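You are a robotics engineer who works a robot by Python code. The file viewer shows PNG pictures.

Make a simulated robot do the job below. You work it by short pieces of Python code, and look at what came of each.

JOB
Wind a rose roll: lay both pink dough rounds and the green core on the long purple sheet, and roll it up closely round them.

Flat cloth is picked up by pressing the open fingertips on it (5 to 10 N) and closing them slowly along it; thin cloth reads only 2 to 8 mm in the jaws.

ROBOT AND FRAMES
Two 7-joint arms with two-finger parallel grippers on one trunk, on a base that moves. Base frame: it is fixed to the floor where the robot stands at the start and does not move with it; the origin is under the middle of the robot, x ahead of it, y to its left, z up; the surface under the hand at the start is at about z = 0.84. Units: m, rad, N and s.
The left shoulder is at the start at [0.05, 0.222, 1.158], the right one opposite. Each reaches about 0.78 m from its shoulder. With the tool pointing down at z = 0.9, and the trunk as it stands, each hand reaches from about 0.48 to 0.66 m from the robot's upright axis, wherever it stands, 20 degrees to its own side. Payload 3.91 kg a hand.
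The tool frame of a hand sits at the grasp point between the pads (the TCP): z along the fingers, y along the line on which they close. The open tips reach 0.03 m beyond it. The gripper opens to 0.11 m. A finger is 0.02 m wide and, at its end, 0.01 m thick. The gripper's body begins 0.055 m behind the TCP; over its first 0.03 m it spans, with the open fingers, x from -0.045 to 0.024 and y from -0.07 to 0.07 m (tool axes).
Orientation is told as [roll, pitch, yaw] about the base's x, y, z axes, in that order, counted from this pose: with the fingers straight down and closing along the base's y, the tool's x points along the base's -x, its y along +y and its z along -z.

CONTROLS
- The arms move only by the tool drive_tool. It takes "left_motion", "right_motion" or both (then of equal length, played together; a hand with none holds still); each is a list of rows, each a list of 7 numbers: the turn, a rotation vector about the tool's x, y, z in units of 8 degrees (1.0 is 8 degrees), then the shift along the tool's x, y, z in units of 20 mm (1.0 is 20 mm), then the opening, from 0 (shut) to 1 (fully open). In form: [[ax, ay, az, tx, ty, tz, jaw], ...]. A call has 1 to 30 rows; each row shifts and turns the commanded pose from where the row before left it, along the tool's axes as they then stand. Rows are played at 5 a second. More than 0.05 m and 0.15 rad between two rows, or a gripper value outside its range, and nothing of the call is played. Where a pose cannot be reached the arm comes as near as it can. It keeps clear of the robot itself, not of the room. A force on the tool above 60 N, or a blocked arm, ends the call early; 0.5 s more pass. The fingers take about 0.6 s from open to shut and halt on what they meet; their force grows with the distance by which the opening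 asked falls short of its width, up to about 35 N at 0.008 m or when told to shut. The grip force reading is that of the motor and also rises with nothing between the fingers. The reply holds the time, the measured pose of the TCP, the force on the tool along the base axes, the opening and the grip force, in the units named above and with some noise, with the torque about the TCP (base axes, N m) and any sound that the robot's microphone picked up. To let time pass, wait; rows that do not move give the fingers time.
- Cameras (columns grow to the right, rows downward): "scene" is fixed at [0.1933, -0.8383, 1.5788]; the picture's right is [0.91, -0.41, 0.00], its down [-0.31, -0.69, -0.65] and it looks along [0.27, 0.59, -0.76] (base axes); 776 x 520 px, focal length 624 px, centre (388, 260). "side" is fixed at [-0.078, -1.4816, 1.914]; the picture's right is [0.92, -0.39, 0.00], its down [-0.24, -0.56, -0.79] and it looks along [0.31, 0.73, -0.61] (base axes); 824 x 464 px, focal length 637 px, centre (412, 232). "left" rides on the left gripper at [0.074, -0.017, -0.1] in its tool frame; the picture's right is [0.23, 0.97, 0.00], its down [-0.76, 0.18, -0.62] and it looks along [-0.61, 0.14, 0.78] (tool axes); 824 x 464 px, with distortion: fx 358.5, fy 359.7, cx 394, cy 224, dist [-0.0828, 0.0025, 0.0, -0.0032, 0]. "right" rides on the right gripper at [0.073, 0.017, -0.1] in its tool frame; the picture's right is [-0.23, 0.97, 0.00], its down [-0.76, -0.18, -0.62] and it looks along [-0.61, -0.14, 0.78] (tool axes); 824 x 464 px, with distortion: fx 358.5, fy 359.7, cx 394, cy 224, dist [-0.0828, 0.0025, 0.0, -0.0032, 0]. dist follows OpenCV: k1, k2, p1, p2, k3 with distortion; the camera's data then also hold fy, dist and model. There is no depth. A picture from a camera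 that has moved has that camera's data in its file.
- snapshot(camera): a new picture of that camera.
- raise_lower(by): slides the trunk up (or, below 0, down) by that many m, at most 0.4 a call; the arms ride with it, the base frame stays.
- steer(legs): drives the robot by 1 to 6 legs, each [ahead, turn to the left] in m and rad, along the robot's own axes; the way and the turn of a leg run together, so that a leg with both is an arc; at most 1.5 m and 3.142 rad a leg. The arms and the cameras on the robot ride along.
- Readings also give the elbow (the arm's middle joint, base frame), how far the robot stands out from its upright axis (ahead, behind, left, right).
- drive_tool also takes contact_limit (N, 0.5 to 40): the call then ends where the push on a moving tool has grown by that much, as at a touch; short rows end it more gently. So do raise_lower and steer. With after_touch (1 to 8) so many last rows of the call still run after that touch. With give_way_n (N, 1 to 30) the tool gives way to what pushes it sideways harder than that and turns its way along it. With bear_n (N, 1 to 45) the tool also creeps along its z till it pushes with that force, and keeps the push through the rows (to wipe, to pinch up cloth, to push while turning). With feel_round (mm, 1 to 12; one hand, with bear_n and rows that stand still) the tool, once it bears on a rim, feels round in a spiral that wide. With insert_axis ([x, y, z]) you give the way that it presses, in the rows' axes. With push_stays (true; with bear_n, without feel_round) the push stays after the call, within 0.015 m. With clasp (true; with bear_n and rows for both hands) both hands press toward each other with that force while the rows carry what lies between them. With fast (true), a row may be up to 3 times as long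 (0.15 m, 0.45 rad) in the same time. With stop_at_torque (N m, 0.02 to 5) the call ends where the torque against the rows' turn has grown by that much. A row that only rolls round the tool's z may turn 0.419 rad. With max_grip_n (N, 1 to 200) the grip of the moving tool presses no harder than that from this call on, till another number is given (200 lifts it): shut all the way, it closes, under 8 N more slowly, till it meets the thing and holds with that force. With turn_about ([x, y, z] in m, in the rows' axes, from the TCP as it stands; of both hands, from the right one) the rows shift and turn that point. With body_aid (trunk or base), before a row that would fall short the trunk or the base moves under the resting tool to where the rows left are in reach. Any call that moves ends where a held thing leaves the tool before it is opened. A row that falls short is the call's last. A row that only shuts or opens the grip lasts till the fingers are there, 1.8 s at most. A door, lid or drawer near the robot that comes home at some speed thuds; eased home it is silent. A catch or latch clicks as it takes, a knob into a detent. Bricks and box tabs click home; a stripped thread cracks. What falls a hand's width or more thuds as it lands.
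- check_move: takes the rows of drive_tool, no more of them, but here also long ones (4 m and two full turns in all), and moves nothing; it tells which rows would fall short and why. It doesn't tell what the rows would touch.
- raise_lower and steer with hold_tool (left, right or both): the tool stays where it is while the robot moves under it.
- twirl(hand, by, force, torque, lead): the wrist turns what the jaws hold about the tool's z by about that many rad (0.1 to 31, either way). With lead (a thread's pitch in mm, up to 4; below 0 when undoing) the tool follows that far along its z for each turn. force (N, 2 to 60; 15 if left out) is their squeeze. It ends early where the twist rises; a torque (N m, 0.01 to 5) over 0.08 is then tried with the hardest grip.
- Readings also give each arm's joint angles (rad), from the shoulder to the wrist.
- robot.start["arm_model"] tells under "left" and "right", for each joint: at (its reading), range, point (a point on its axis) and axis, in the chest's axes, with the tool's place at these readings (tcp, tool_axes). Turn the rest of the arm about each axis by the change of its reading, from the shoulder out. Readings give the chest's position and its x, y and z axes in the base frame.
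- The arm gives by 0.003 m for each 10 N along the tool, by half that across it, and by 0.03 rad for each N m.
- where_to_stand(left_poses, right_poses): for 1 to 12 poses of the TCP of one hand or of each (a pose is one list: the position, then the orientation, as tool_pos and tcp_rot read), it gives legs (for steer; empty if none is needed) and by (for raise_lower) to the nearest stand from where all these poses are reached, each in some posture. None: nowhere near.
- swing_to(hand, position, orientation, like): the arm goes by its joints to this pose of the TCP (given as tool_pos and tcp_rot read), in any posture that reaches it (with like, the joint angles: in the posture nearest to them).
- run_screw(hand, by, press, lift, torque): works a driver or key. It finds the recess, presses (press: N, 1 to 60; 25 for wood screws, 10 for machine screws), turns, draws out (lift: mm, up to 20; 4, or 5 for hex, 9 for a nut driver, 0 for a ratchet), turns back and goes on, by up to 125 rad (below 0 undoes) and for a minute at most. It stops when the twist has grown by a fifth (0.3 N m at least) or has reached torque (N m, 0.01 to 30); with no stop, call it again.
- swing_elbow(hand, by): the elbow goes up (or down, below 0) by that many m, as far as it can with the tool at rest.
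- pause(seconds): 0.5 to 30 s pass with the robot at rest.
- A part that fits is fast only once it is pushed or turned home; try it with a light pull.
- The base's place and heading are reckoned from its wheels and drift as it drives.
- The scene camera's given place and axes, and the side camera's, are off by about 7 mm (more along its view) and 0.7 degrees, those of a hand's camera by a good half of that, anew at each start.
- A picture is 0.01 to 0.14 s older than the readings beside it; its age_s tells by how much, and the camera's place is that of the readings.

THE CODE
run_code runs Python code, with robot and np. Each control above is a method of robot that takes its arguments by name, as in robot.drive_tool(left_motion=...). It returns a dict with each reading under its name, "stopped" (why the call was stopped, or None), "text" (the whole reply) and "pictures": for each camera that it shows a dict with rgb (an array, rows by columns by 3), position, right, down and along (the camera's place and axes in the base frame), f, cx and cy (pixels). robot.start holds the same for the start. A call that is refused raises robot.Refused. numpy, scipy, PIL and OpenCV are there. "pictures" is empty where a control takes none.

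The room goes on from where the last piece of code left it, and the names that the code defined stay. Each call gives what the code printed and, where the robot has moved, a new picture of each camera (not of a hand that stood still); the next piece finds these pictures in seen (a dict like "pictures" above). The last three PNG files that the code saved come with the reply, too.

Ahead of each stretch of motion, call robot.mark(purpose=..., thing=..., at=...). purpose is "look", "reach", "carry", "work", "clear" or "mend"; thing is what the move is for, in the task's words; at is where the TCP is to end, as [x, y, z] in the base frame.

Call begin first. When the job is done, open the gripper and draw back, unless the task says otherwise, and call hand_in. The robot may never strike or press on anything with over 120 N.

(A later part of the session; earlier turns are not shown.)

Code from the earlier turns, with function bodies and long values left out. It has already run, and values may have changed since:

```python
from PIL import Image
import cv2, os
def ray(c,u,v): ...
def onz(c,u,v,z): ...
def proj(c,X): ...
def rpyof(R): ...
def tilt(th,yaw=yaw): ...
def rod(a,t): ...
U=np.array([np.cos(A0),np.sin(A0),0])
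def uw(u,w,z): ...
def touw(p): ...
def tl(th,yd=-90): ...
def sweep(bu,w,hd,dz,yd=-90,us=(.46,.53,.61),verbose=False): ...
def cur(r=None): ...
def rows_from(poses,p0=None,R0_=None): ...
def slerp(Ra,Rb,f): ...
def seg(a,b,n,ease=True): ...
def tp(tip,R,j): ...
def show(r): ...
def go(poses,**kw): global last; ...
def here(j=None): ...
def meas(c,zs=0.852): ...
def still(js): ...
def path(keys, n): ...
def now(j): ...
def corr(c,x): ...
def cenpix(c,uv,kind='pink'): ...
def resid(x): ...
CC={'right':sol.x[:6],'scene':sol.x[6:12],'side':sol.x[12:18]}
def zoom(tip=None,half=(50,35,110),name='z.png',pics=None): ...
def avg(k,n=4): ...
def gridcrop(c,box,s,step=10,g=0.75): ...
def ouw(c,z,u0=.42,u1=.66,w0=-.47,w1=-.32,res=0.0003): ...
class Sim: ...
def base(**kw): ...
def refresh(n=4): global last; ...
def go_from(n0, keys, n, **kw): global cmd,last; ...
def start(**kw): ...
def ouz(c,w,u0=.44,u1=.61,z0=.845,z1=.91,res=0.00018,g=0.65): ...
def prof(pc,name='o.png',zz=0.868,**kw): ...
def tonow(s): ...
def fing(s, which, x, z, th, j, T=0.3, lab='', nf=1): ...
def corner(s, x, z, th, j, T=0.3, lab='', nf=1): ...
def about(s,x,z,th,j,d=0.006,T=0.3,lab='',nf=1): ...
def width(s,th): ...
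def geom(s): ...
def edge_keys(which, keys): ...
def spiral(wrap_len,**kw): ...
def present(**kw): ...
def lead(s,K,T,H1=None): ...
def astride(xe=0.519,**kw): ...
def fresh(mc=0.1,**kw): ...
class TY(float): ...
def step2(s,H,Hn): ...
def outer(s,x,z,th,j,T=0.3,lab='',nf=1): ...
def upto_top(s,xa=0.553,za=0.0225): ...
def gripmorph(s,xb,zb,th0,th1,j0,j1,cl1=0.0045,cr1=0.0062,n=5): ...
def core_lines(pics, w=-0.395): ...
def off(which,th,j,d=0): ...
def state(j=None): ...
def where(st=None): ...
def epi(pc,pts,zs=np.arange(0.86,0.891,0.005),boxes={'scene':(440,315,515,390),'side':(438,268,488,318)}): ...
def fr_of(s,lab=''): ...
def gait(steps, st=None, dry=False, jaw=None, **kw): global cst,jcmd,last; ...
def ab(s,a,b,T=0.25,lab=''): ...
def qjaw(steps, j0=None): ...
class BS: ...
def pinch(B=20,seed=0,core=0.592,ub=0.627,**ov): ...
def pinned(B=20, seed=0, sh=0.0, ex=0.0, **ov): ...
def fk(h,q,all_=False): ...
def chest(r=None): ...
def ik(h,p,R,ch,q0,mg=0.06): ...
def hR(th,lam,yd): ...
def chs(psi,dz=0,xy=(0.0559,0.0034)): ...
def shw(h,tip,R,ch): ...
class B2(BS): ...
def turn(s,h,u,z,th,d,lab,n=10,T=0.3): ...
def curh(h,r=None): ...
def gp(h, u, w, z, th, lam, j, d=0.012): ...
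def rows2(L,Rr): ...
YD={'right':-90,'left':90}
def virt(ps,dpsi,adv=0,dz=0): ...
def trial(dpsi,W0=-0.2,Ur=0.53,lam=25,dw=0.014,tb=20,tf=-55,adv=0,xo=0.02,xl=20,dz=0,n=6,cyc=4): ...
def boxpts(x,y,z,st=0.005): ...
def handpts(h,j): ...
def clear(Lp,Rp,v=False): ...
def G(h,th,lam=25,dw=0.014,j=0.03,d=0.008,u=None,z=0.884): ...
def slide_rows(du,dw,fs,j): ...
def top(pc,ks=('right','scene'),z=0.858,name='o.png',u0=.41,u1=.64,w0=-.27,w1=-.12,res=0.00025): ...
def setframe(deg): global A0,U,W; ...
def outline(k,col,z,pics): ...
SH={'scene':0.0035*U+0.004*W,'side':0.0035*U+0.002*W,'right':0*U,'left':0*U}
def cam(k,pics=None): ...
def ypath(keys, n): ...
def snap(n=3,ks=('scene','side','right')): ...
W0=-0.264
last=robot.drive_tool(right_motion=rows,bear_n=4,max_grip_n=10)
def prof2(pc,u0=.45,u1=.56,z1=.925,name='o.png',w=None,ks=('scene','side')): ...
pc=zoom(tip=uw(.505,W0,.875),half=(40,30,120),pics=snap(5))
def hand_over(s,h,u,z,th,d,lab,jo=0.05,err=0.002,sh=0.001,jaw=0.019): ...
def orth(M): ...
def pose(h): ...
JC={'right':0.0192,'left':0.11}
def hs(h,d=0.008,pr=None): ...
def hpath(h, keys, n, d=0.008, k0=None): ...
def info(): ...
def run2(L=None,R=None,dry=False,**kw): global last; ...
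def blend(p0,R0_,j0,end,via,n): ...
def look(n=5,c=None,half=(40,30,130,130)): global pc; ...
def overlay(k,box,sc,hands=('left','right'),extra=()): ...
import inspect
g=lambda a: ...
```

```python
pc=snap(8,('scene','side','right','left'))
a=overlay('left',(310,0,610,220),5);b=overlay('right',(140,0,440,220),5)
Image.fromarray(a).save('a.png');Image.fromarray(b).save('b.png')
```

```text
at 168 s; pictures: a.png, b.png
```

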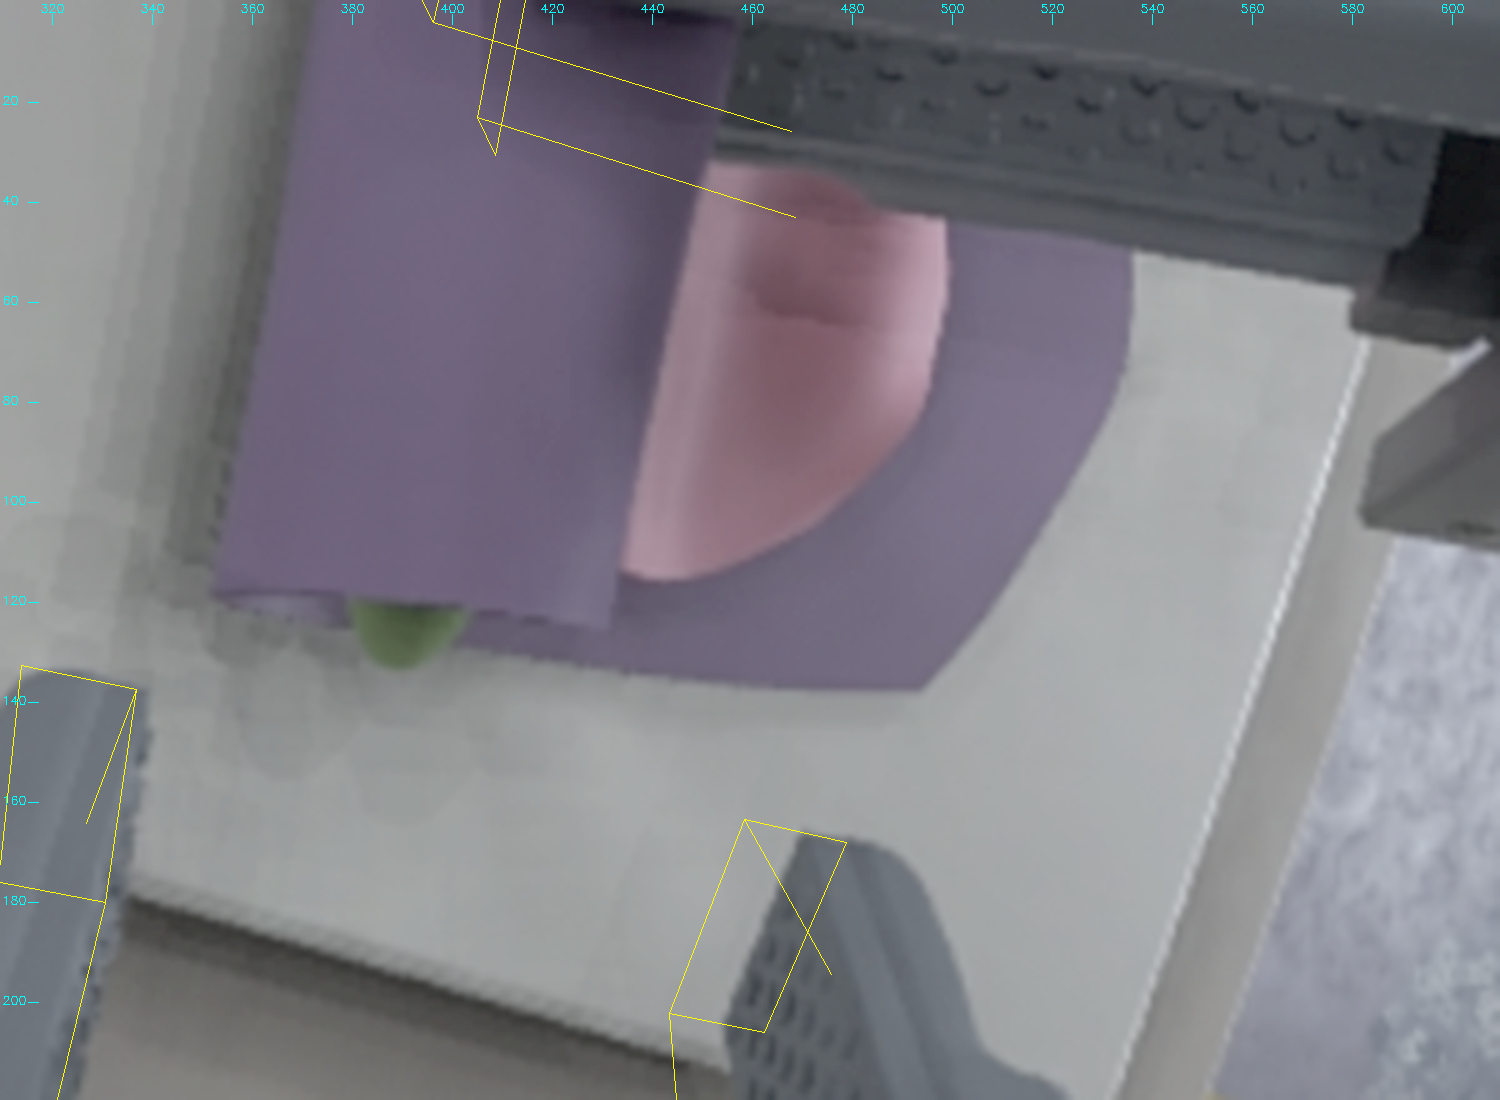

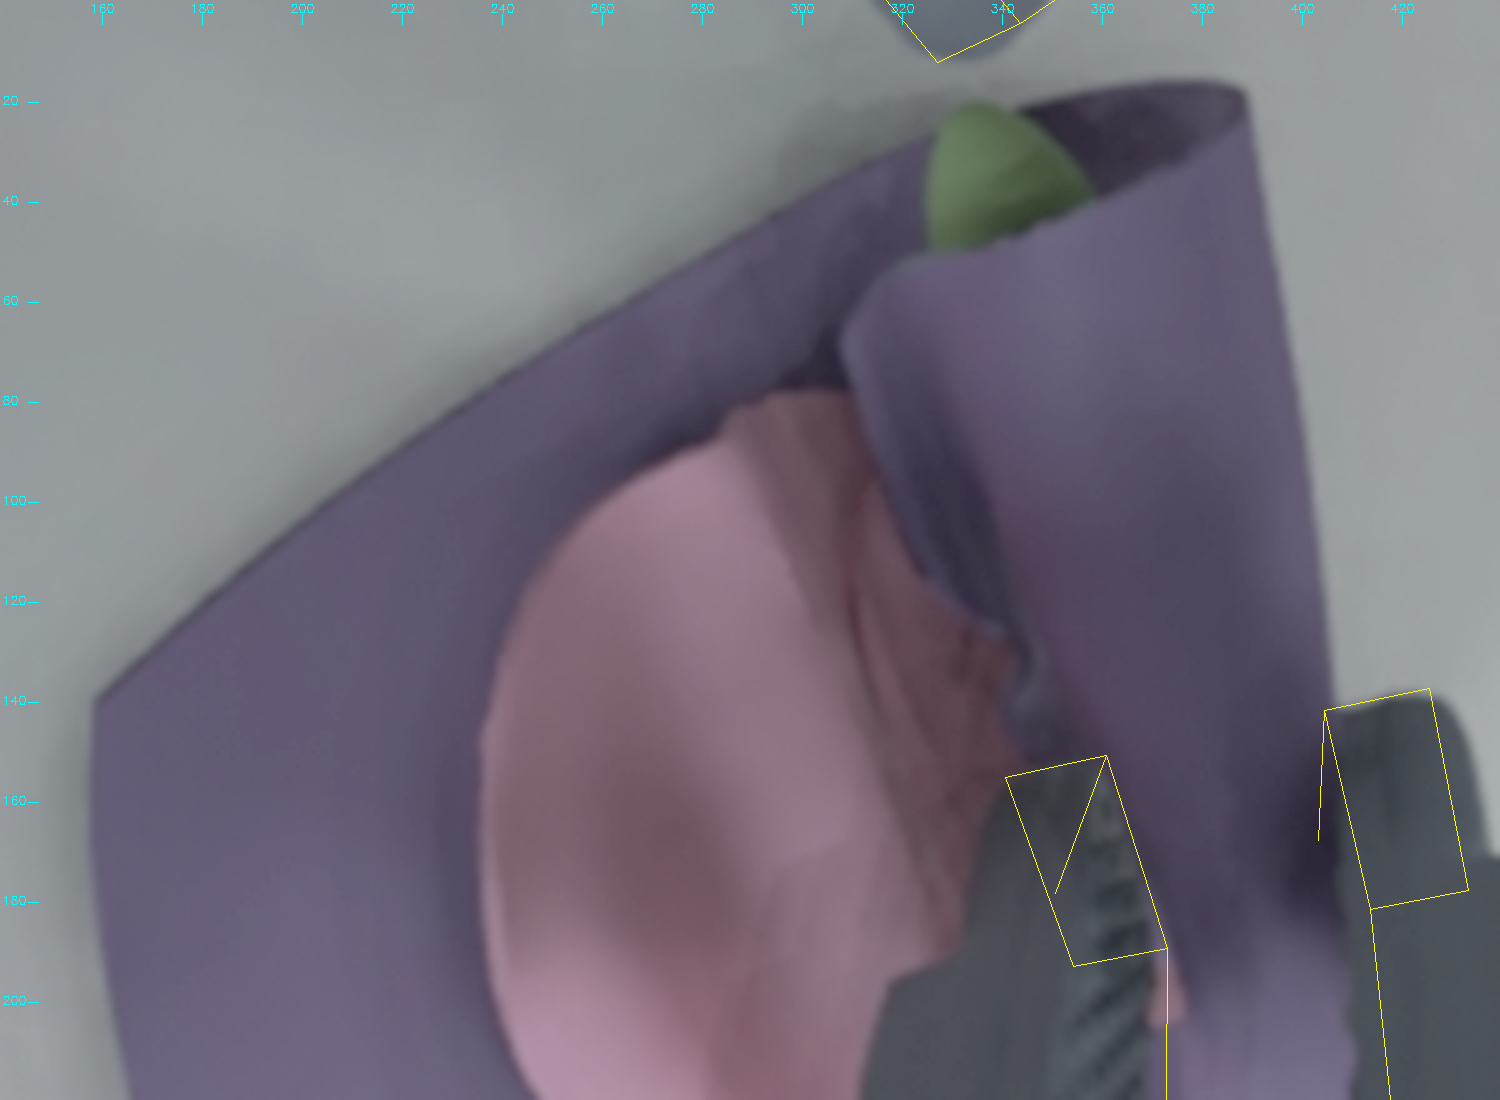

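```python
from scipy.optimize import least_squares
def tri(obs):
    A=np.zeros((3,3));b=np.zeros(3)
    for c,(u,v) in obs:
        o,d=ray(c,u,v);M=np.eye(3)-np.outer(d,d);A+=M;b+=M@o
    X=np.linalg.solve(A,b);return touw(X),[np.round(proj(c,X)-np.array(q),1) for c,q in obs]
pL,RL=pose('left');j=0.0501;cR=cam('right',pc)
def res(x):
    c=corr(pc['left'],x[:6]);e=x[6];r=[]
    # which sign is the rear finger
    sa=np.sign(RL[:,1]@U)
    for sg,xx,q in ((sa,.01,(339.3,137.5)),(-sa,.01,(469.3,166.5)),(-sa,-.01,(454.5,206))):
        r+=list((proj(c,pL+RL@[xx,sg*(j/2+e),0.03])-q)/1.0)
    X=uw(*x[7:10]);r+=list((proj(c,X)-(494,137.8))/1.5)+list((proj(cR,X)-(158.5,140.5))/1.5)+[(x[9]-0.856)/0.002]
    Y=uw(*x[10:13]);r+=list((proj(c,Y)-(389.5,133.3))/1.5)+list((proj(cR,Y)-(334.5,20))/2)
    return np.r_[r,x[:3]/0.007,x[3:6]/0.004,(e-0.0005)/0.0007]
print([proj(pc['left'],pL+RL@[xx,sg*j/2,.03]).round(0) for xx in(.01,-.01) for sg in(1,-1)],np.sign(RL[:,1]@U))
s_=least_squares(res,np.r_[np.zeros(7),.44,-.22,.856,.511,-.21,.877],x_scale=0.001);print(s_.x.round(4),s_.fun.round(1))
CC['left']=s_.x[:6].copy();cL=cam('left',pc)
print('core tip',tri([(cL,(389.5,133.3)),(cR,(334.5,20))]))
print('flap front corner',tri([(cL,(431.5,125)),(cR,(308,66))]))
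print('pink left edge',tri([(cL,(434,114)),(cR,(284,86))]))
for z in (.87,.875,.88,.885): print(z,[touw(onz(cL,*q,z))[:2].round(4) for q in ((352.5,118),(371,5),(431.5,124),(457,5),(379,120),(403,122))])
for k,q in (('scene',None),):
    pass
Image.fromarray(np.hstack([ouz(cam('right',pc),w,u0=.47,u1=.55,z0=.845,z1=.91,res=0.00012) for w in (-.216,-.24)])).save('o.png')
```

```text
[array([458., 163.]), array([337., 137.]), array([443., 202.]), array([330., 180.])] -1.0
[-0.0001 -0.0044 -0.002  -0.0022 -0.0017  0.0051  0.001   0.4458 -0.2248  0.8585  0.5117 -0.2126  0.8756] [ 0.2  0.3  0.7 -0.5 -0.7 -0.1 -0.7  0.1 -0.2  0.3  1.3 -0.   0.1  0.   0.1 -0.  -0.6 -0.3 -0.5 -0.4  1.3  0.7]
core tip (array([ 0.5117, -0.2126,  0.8756]), [array([-0. ,  0.2]), array([0.1, 0.3])])
flap front corner (array([ 0.4929, -0.2212,  0.8765]), [array([ 0.5, -1.3]), array([-0.7, -1.8])])
pink left edge (array([ 0.4882, -0.2268,  0.8667]), [array([-0.2,  0.7]), array([0.5, 1.1])])
0.87 [array([ 0.5277, -0.2158]), array([ 0.5288, -0.2634]), array([ 0.4899, -0.2219]), array([ 0.4894, -0.2772]), array([ 0.5157, -0.2177]), array([ 0.5043, -0.2195])]
0.875 [array([ 0.5289, -0.2154]), array([ 0.53  , -0.2614]), array([ 0.4923, -0.2212]), array([ 0.4918, -0.2748]), array([ 0.5173, -0.2172]), array([ 0.5062, -0.2189])]
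0.88 [array([ 0.5301, -0.2149]), array([ 0.5311, -0.2594]), array([ 0.4947, -0.2205]), array([ 0.4943, -0.2724]), array([ 0.5189, -0.2166]), array([ 0.5082, -0.2183])]
0.885 [array([ 0.5313, -0.2144]), array([ 0.5323, -0.2575]), array([ 0.4971, -0.2199]), array([ 0.4967, -0.27  ]), array([ 0.5205, -0.2161]), array([ 0.5101, -0.2177])]
at 168 s; pictures: o.png
```

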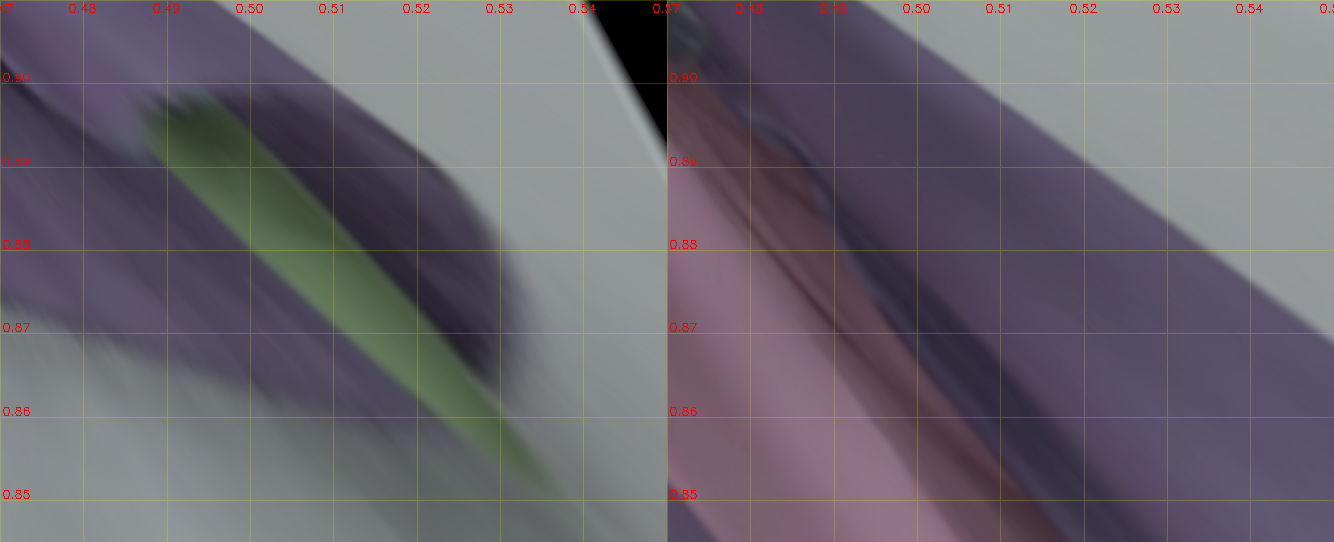

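```python
Lp=hpath('left',[(0.5,0.512,-0.222,0.889,15,26,0.05),(1,0.512,-0.244,0.8785,15,25,0.05)],7,d=0.009)
run2(L=Lp,dry=True)
```

```text
closest 6 [(0.0046, 'L fingers', 'R fingers'), (0.0116, 'L body', 'R body')] end [(0.0046, 'L fingers', 'R fingers'), (0.0116, 'L body', 'R body')] lowest body/finger L [0.913  0.8567] R [0.8683 0.8626]
largest step [np.float64(0.8)] [np.float64(0.0087)]
every row is in reach
at 168 s; pictures: scene, side
```

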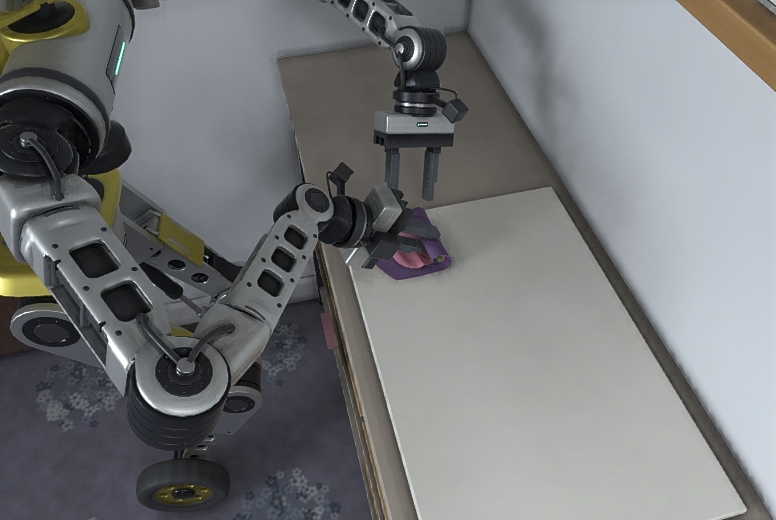

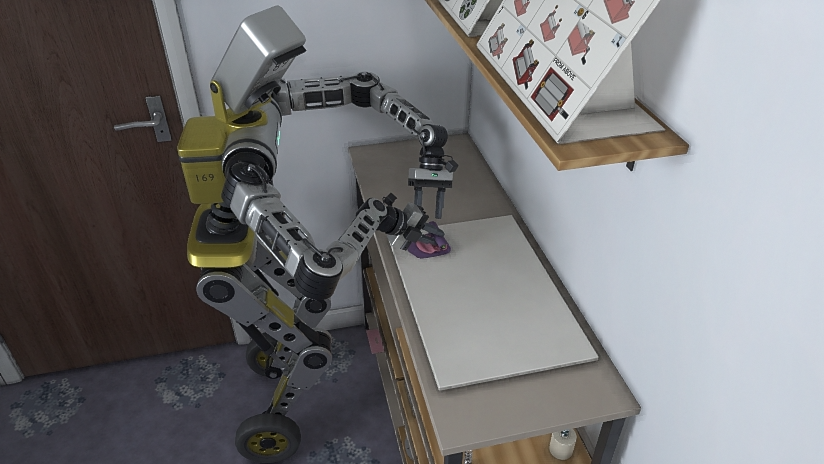

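```python
robot.mark(purpose='reach',thing='purple sheet',at=[float(x) for x in Lp[-1][0]])
run2(L=Lp,contact_limit=5,max_grip_n=3.5)
look(c=uw(0.51,W0+0.015,0.88))
```

```text
left tip [ 0.5075 -0.2463  0.8689] tilt 15.0 lean 24.8 yaw -0.1 j 0.0501 g 0.1 F [-0.19 -0.31 -0.6 ] dread [ 0.0018  0.0009 -0.0013]
     {'B': [0.4746, 0.8777], 'b': [0.4833, 0.8753], 'a': [0.5317, 0.8624], 'A': [0.5404, 0.8601]} q [1.54, -0.06, -1.73, 0.89, -1.07, 1.14, -0.45]
right tip [ 0.5149 -0.2729  0.8792] tilt -56.0 lean 0.2 yaw 0.4 j 0.0189 g 0.3 F [-0.14  0.79  0.1 ] dread [-0.0001  0.0011 -0.0007]
     {'B': [0.5046, 0.8639], 'b': [0.5097, 0.8713], 'a': [0.5202, 0.887], 'A': [0.5253, 0.8945]} q [1.17, 1.01, -1.53, 2.19, -2.85, 1.0, -0.27]
t 170.2 None
at 170 s; pictures: scene, left, side, z.png, o.png
```

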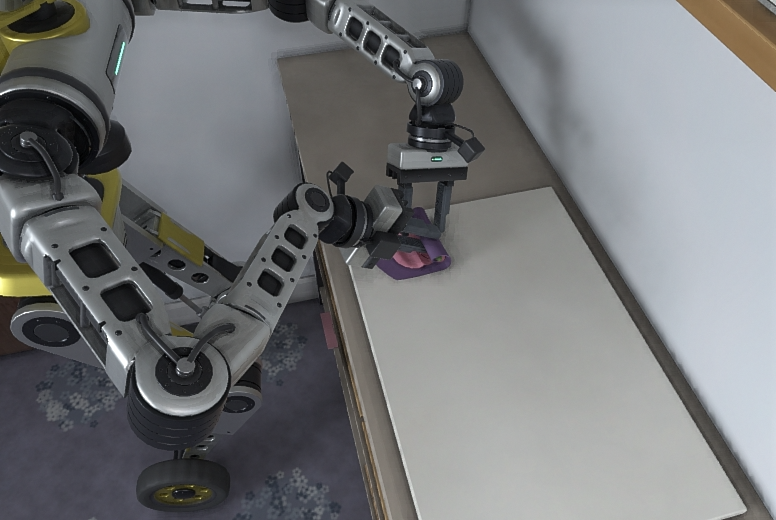

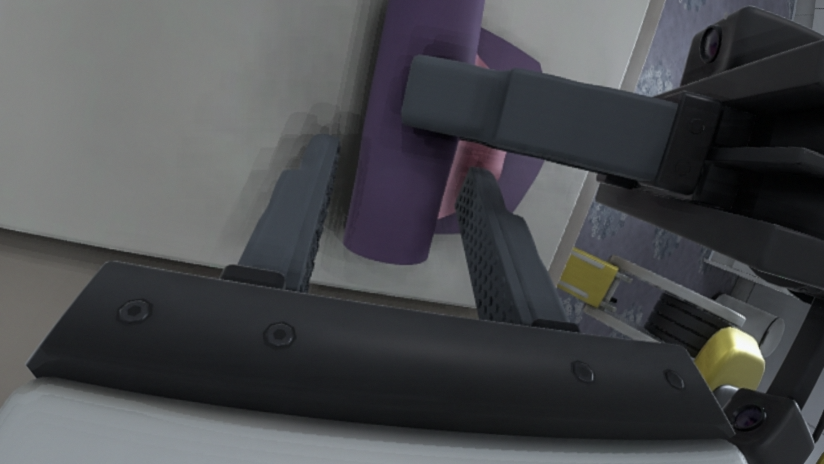

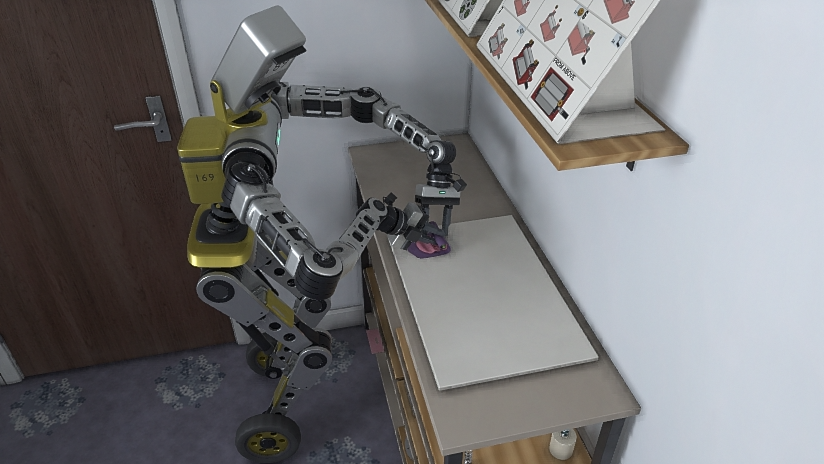

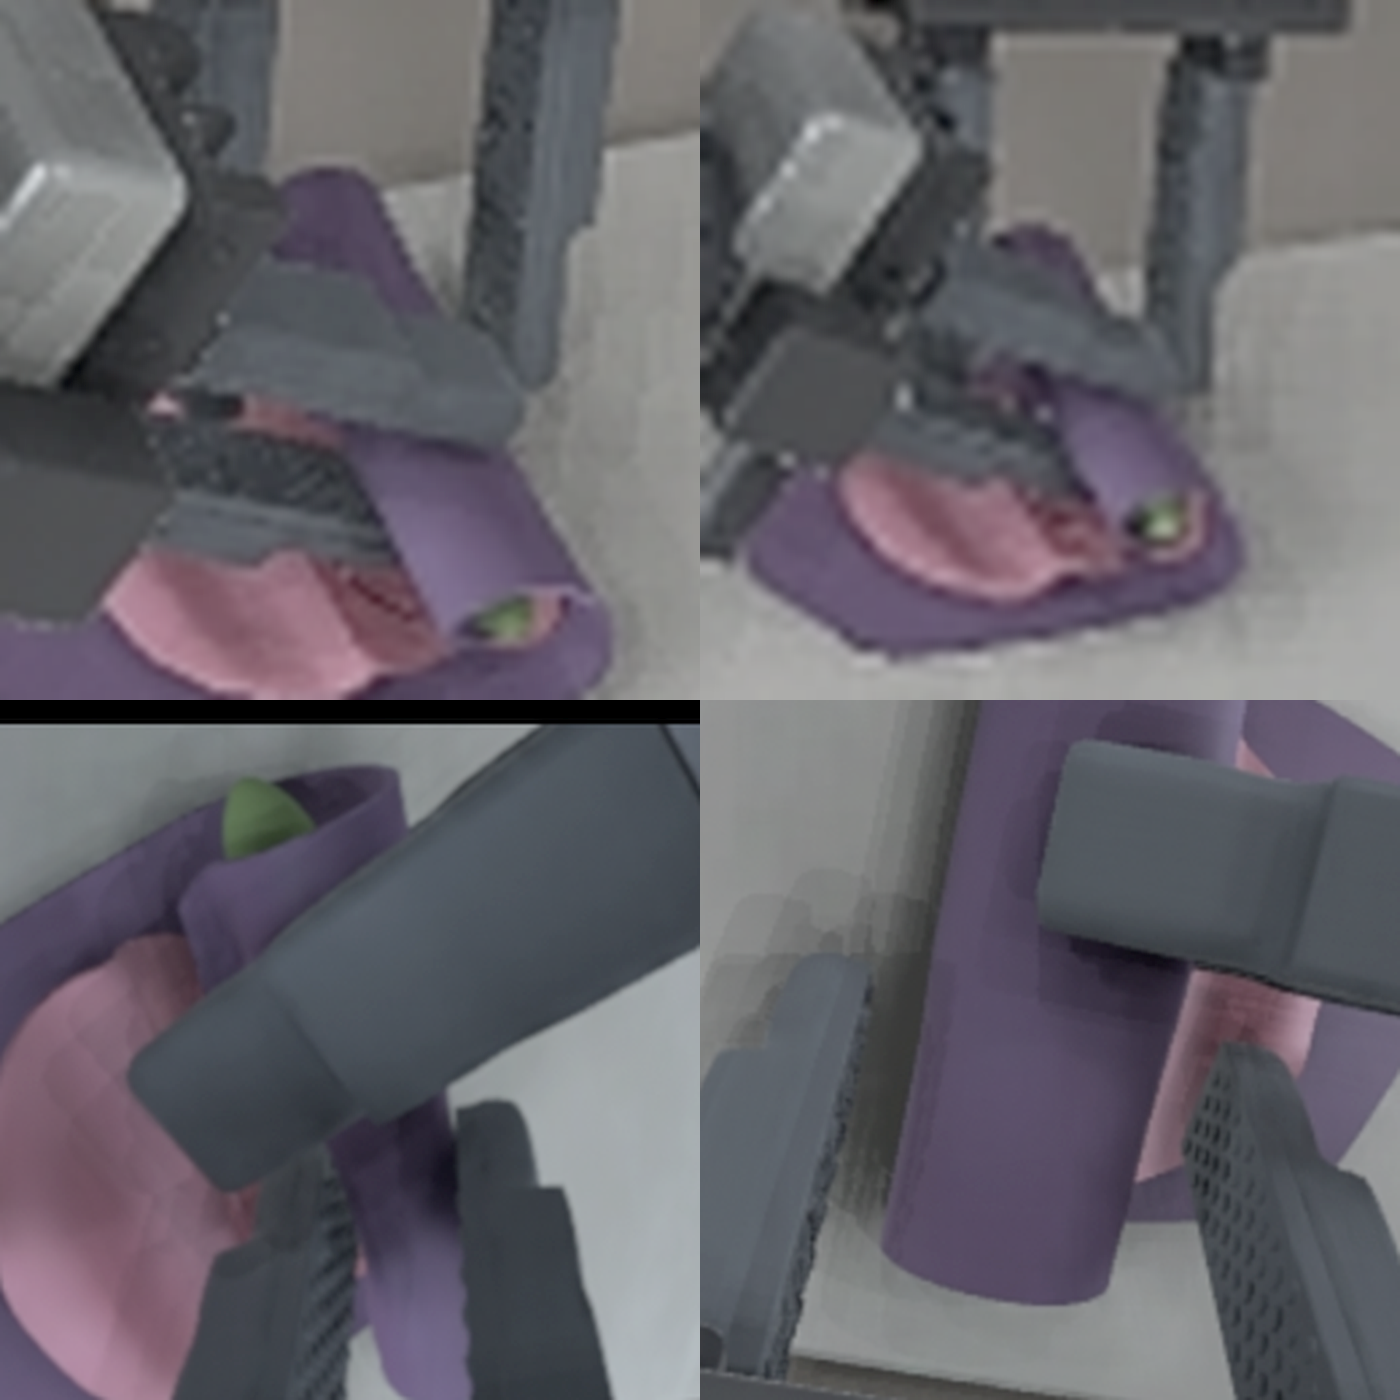

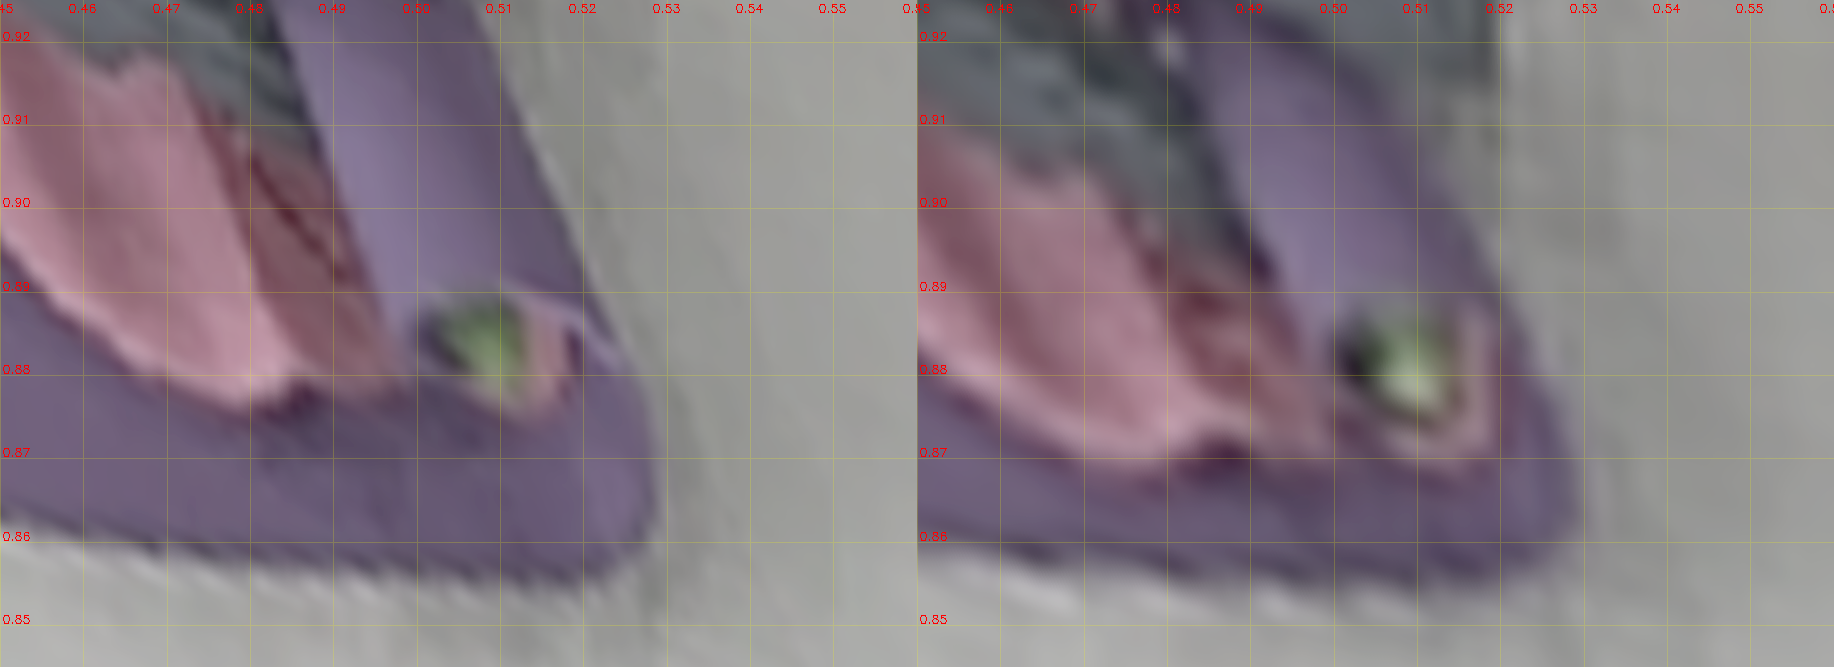

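```python
pL,RL=pose('left')
robot.mark(purpose='reach',thing='purple sheet',at=[float(x) for x in pL+0.001*U])
Lq=[(pL+0.001*U,RL,0.0222)]*3
run2(L=Lq,max_grip_n=3.5)
look(c=uw(0.51,W0+0.015,0.88))
```

```text
left tip [ 0.5107 -0.2438  0.8691] tilt 15.0 lean 24.8 yaw -0.1 j 0.034 g 0.2 F [-0.11  0.04  0.07] dread [-0.0002 -0.0003 -0.0006]
     {'B': [0.4856, 0.8758], 'b': [0.4943, 0.8735], 'a': [0.5271, 0.8647], 'A': [0.5358, 0.8623]} q [1.54, -0.06, -1.73, 0.88, -1.07, 1.14, -0.46]
right tip [ 0.5149 -0.2729  0.8792] tilt -56.0 lean 0.2 yaw 0.4 j 0.0189 g 0.9 F [-0.02  0.12 -0.2 ] dread [-0.0001  0.0011 -0.0007]
     {'B': [0.5046, 0.8639], 'b': [0.5097, 0.8714], 'a': [0.5202, 0.887], 'A': [0.5253, 0.8945]} q [1.17, 1.01, -1.53, 2.19, -2.85, 1.0, -0.27]
t 171.2 None
at 172 s; pictures: scene, left, side, z.png, o.png
```

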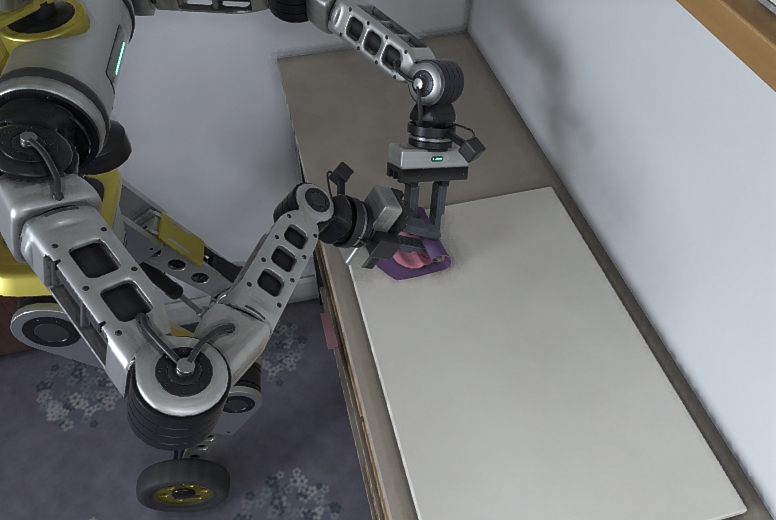

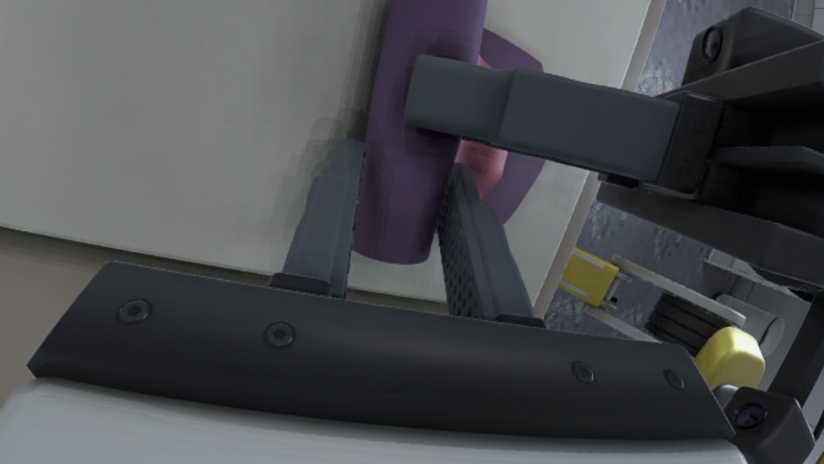

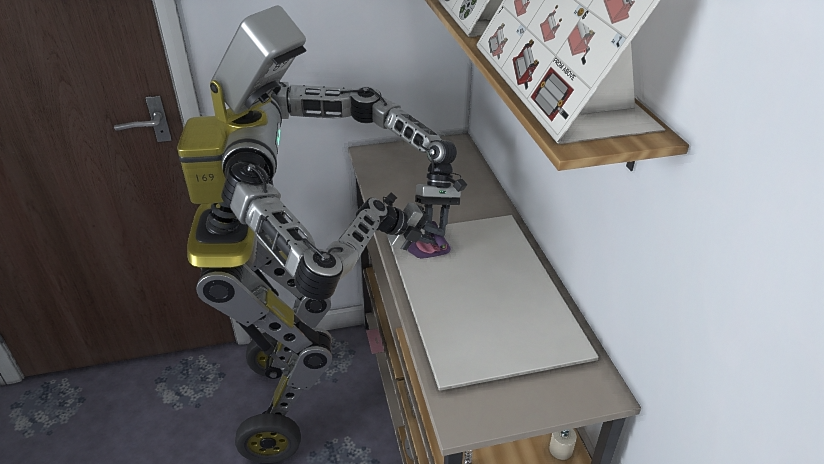

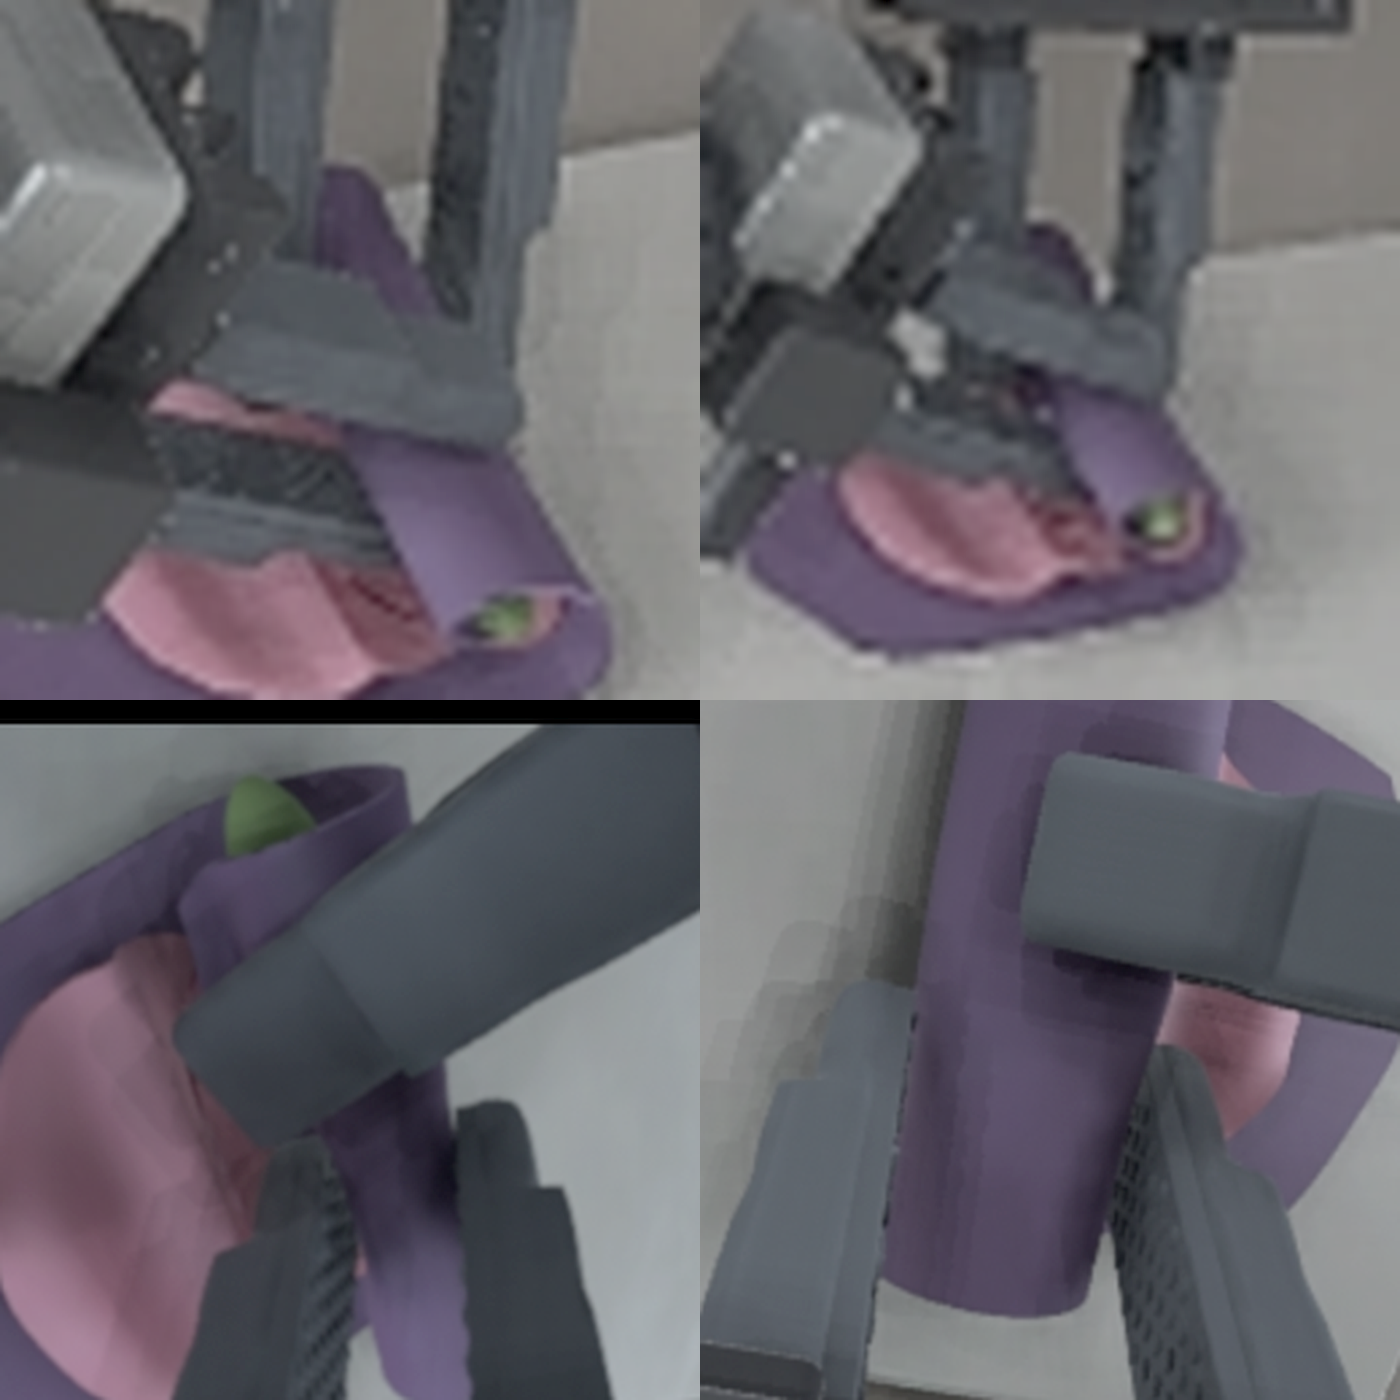

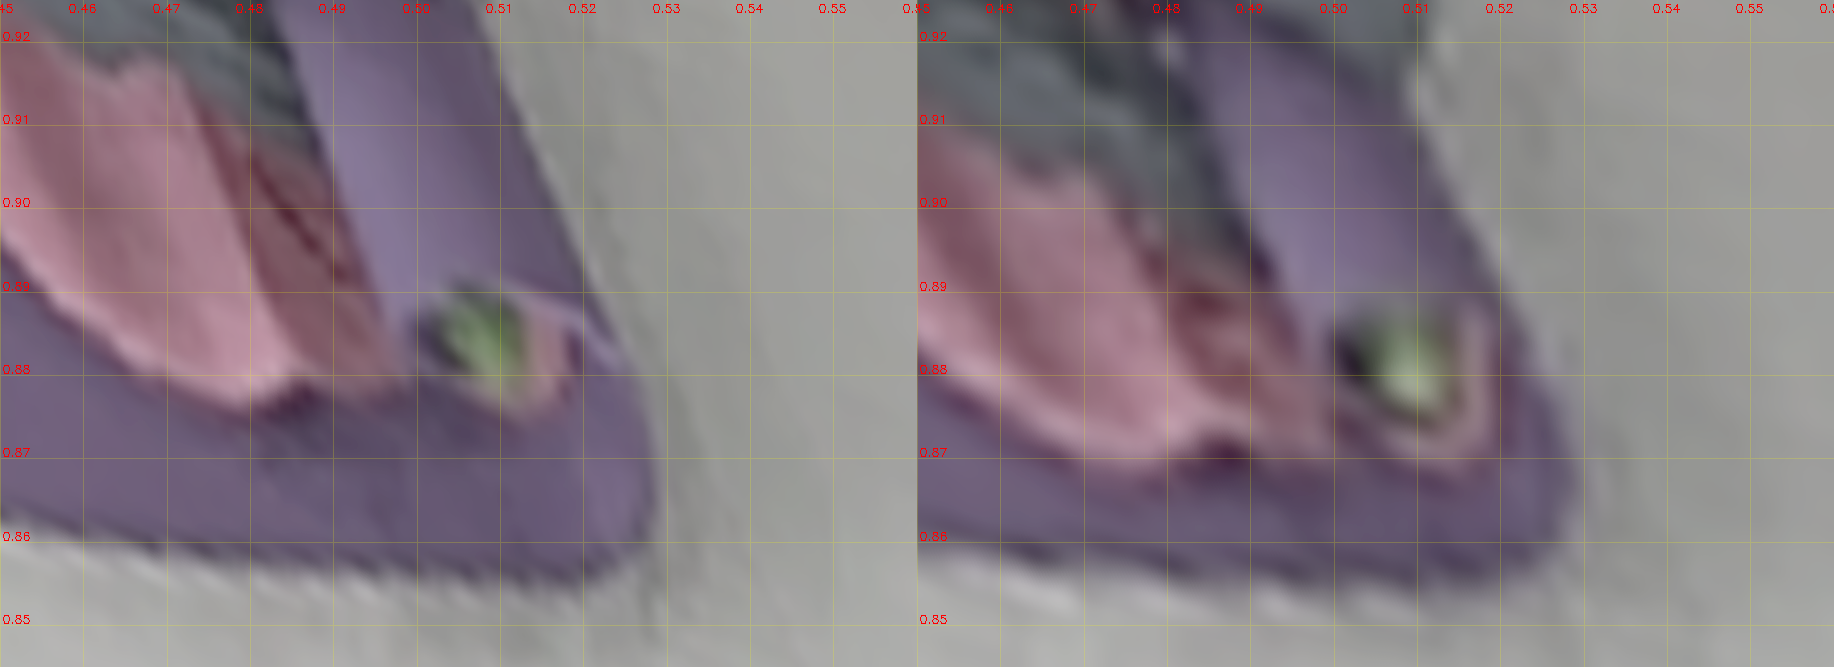

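```python
def grip(h,j,n=1,**kw):
    global last
    last=robot.drive_tool(**{h+'_motion':[[0,0,0,0,0,0,j/0.11]]*n},**kw);JC[h]=j;info()
grip('left',0.0222,3)
look(c=uw(0.51,W0+0.015,0.88))
```

```text
left tip [ 0.511  -0.2437  0.8691] tilt 15.0 lean 24.8 yaw -0.1 j 0.0222 g 0.3 F [ 0.1  -0.27  0.28] dread [-0.0003 -0.0003 -0.0006]
     {'B': [0.4915, 0.8743], 'b': [0.5002, 0.872], 'a': [0.5217, 0.8663], 'A': [0.5304, 0.8639]} q [1.54, -0.06, -1.73, 0.88, -1.07, 1.14, -0.46]
right tip [ 0.515  -0.2729  0.8793] tilt -56.0 lean 0.2 yaw 0.4 j 0.0189 g 0.2 F [ 0.07 -0.26 -0.05] dread [-0.0001  0.0011 -0.0007]
     {'B': [0.5047, 0.864], 'b': [0.5097, 0.8715], 'a': [0.5202, 0.8872], 'A': [0.5253, 0.8946]} q [1.17, 1.01, -1.53, 2.19, -2.86, 1.0, -0.27]
t 172.3 None
at 172 s; pictures: scene, left, side, z.png, o.png
```

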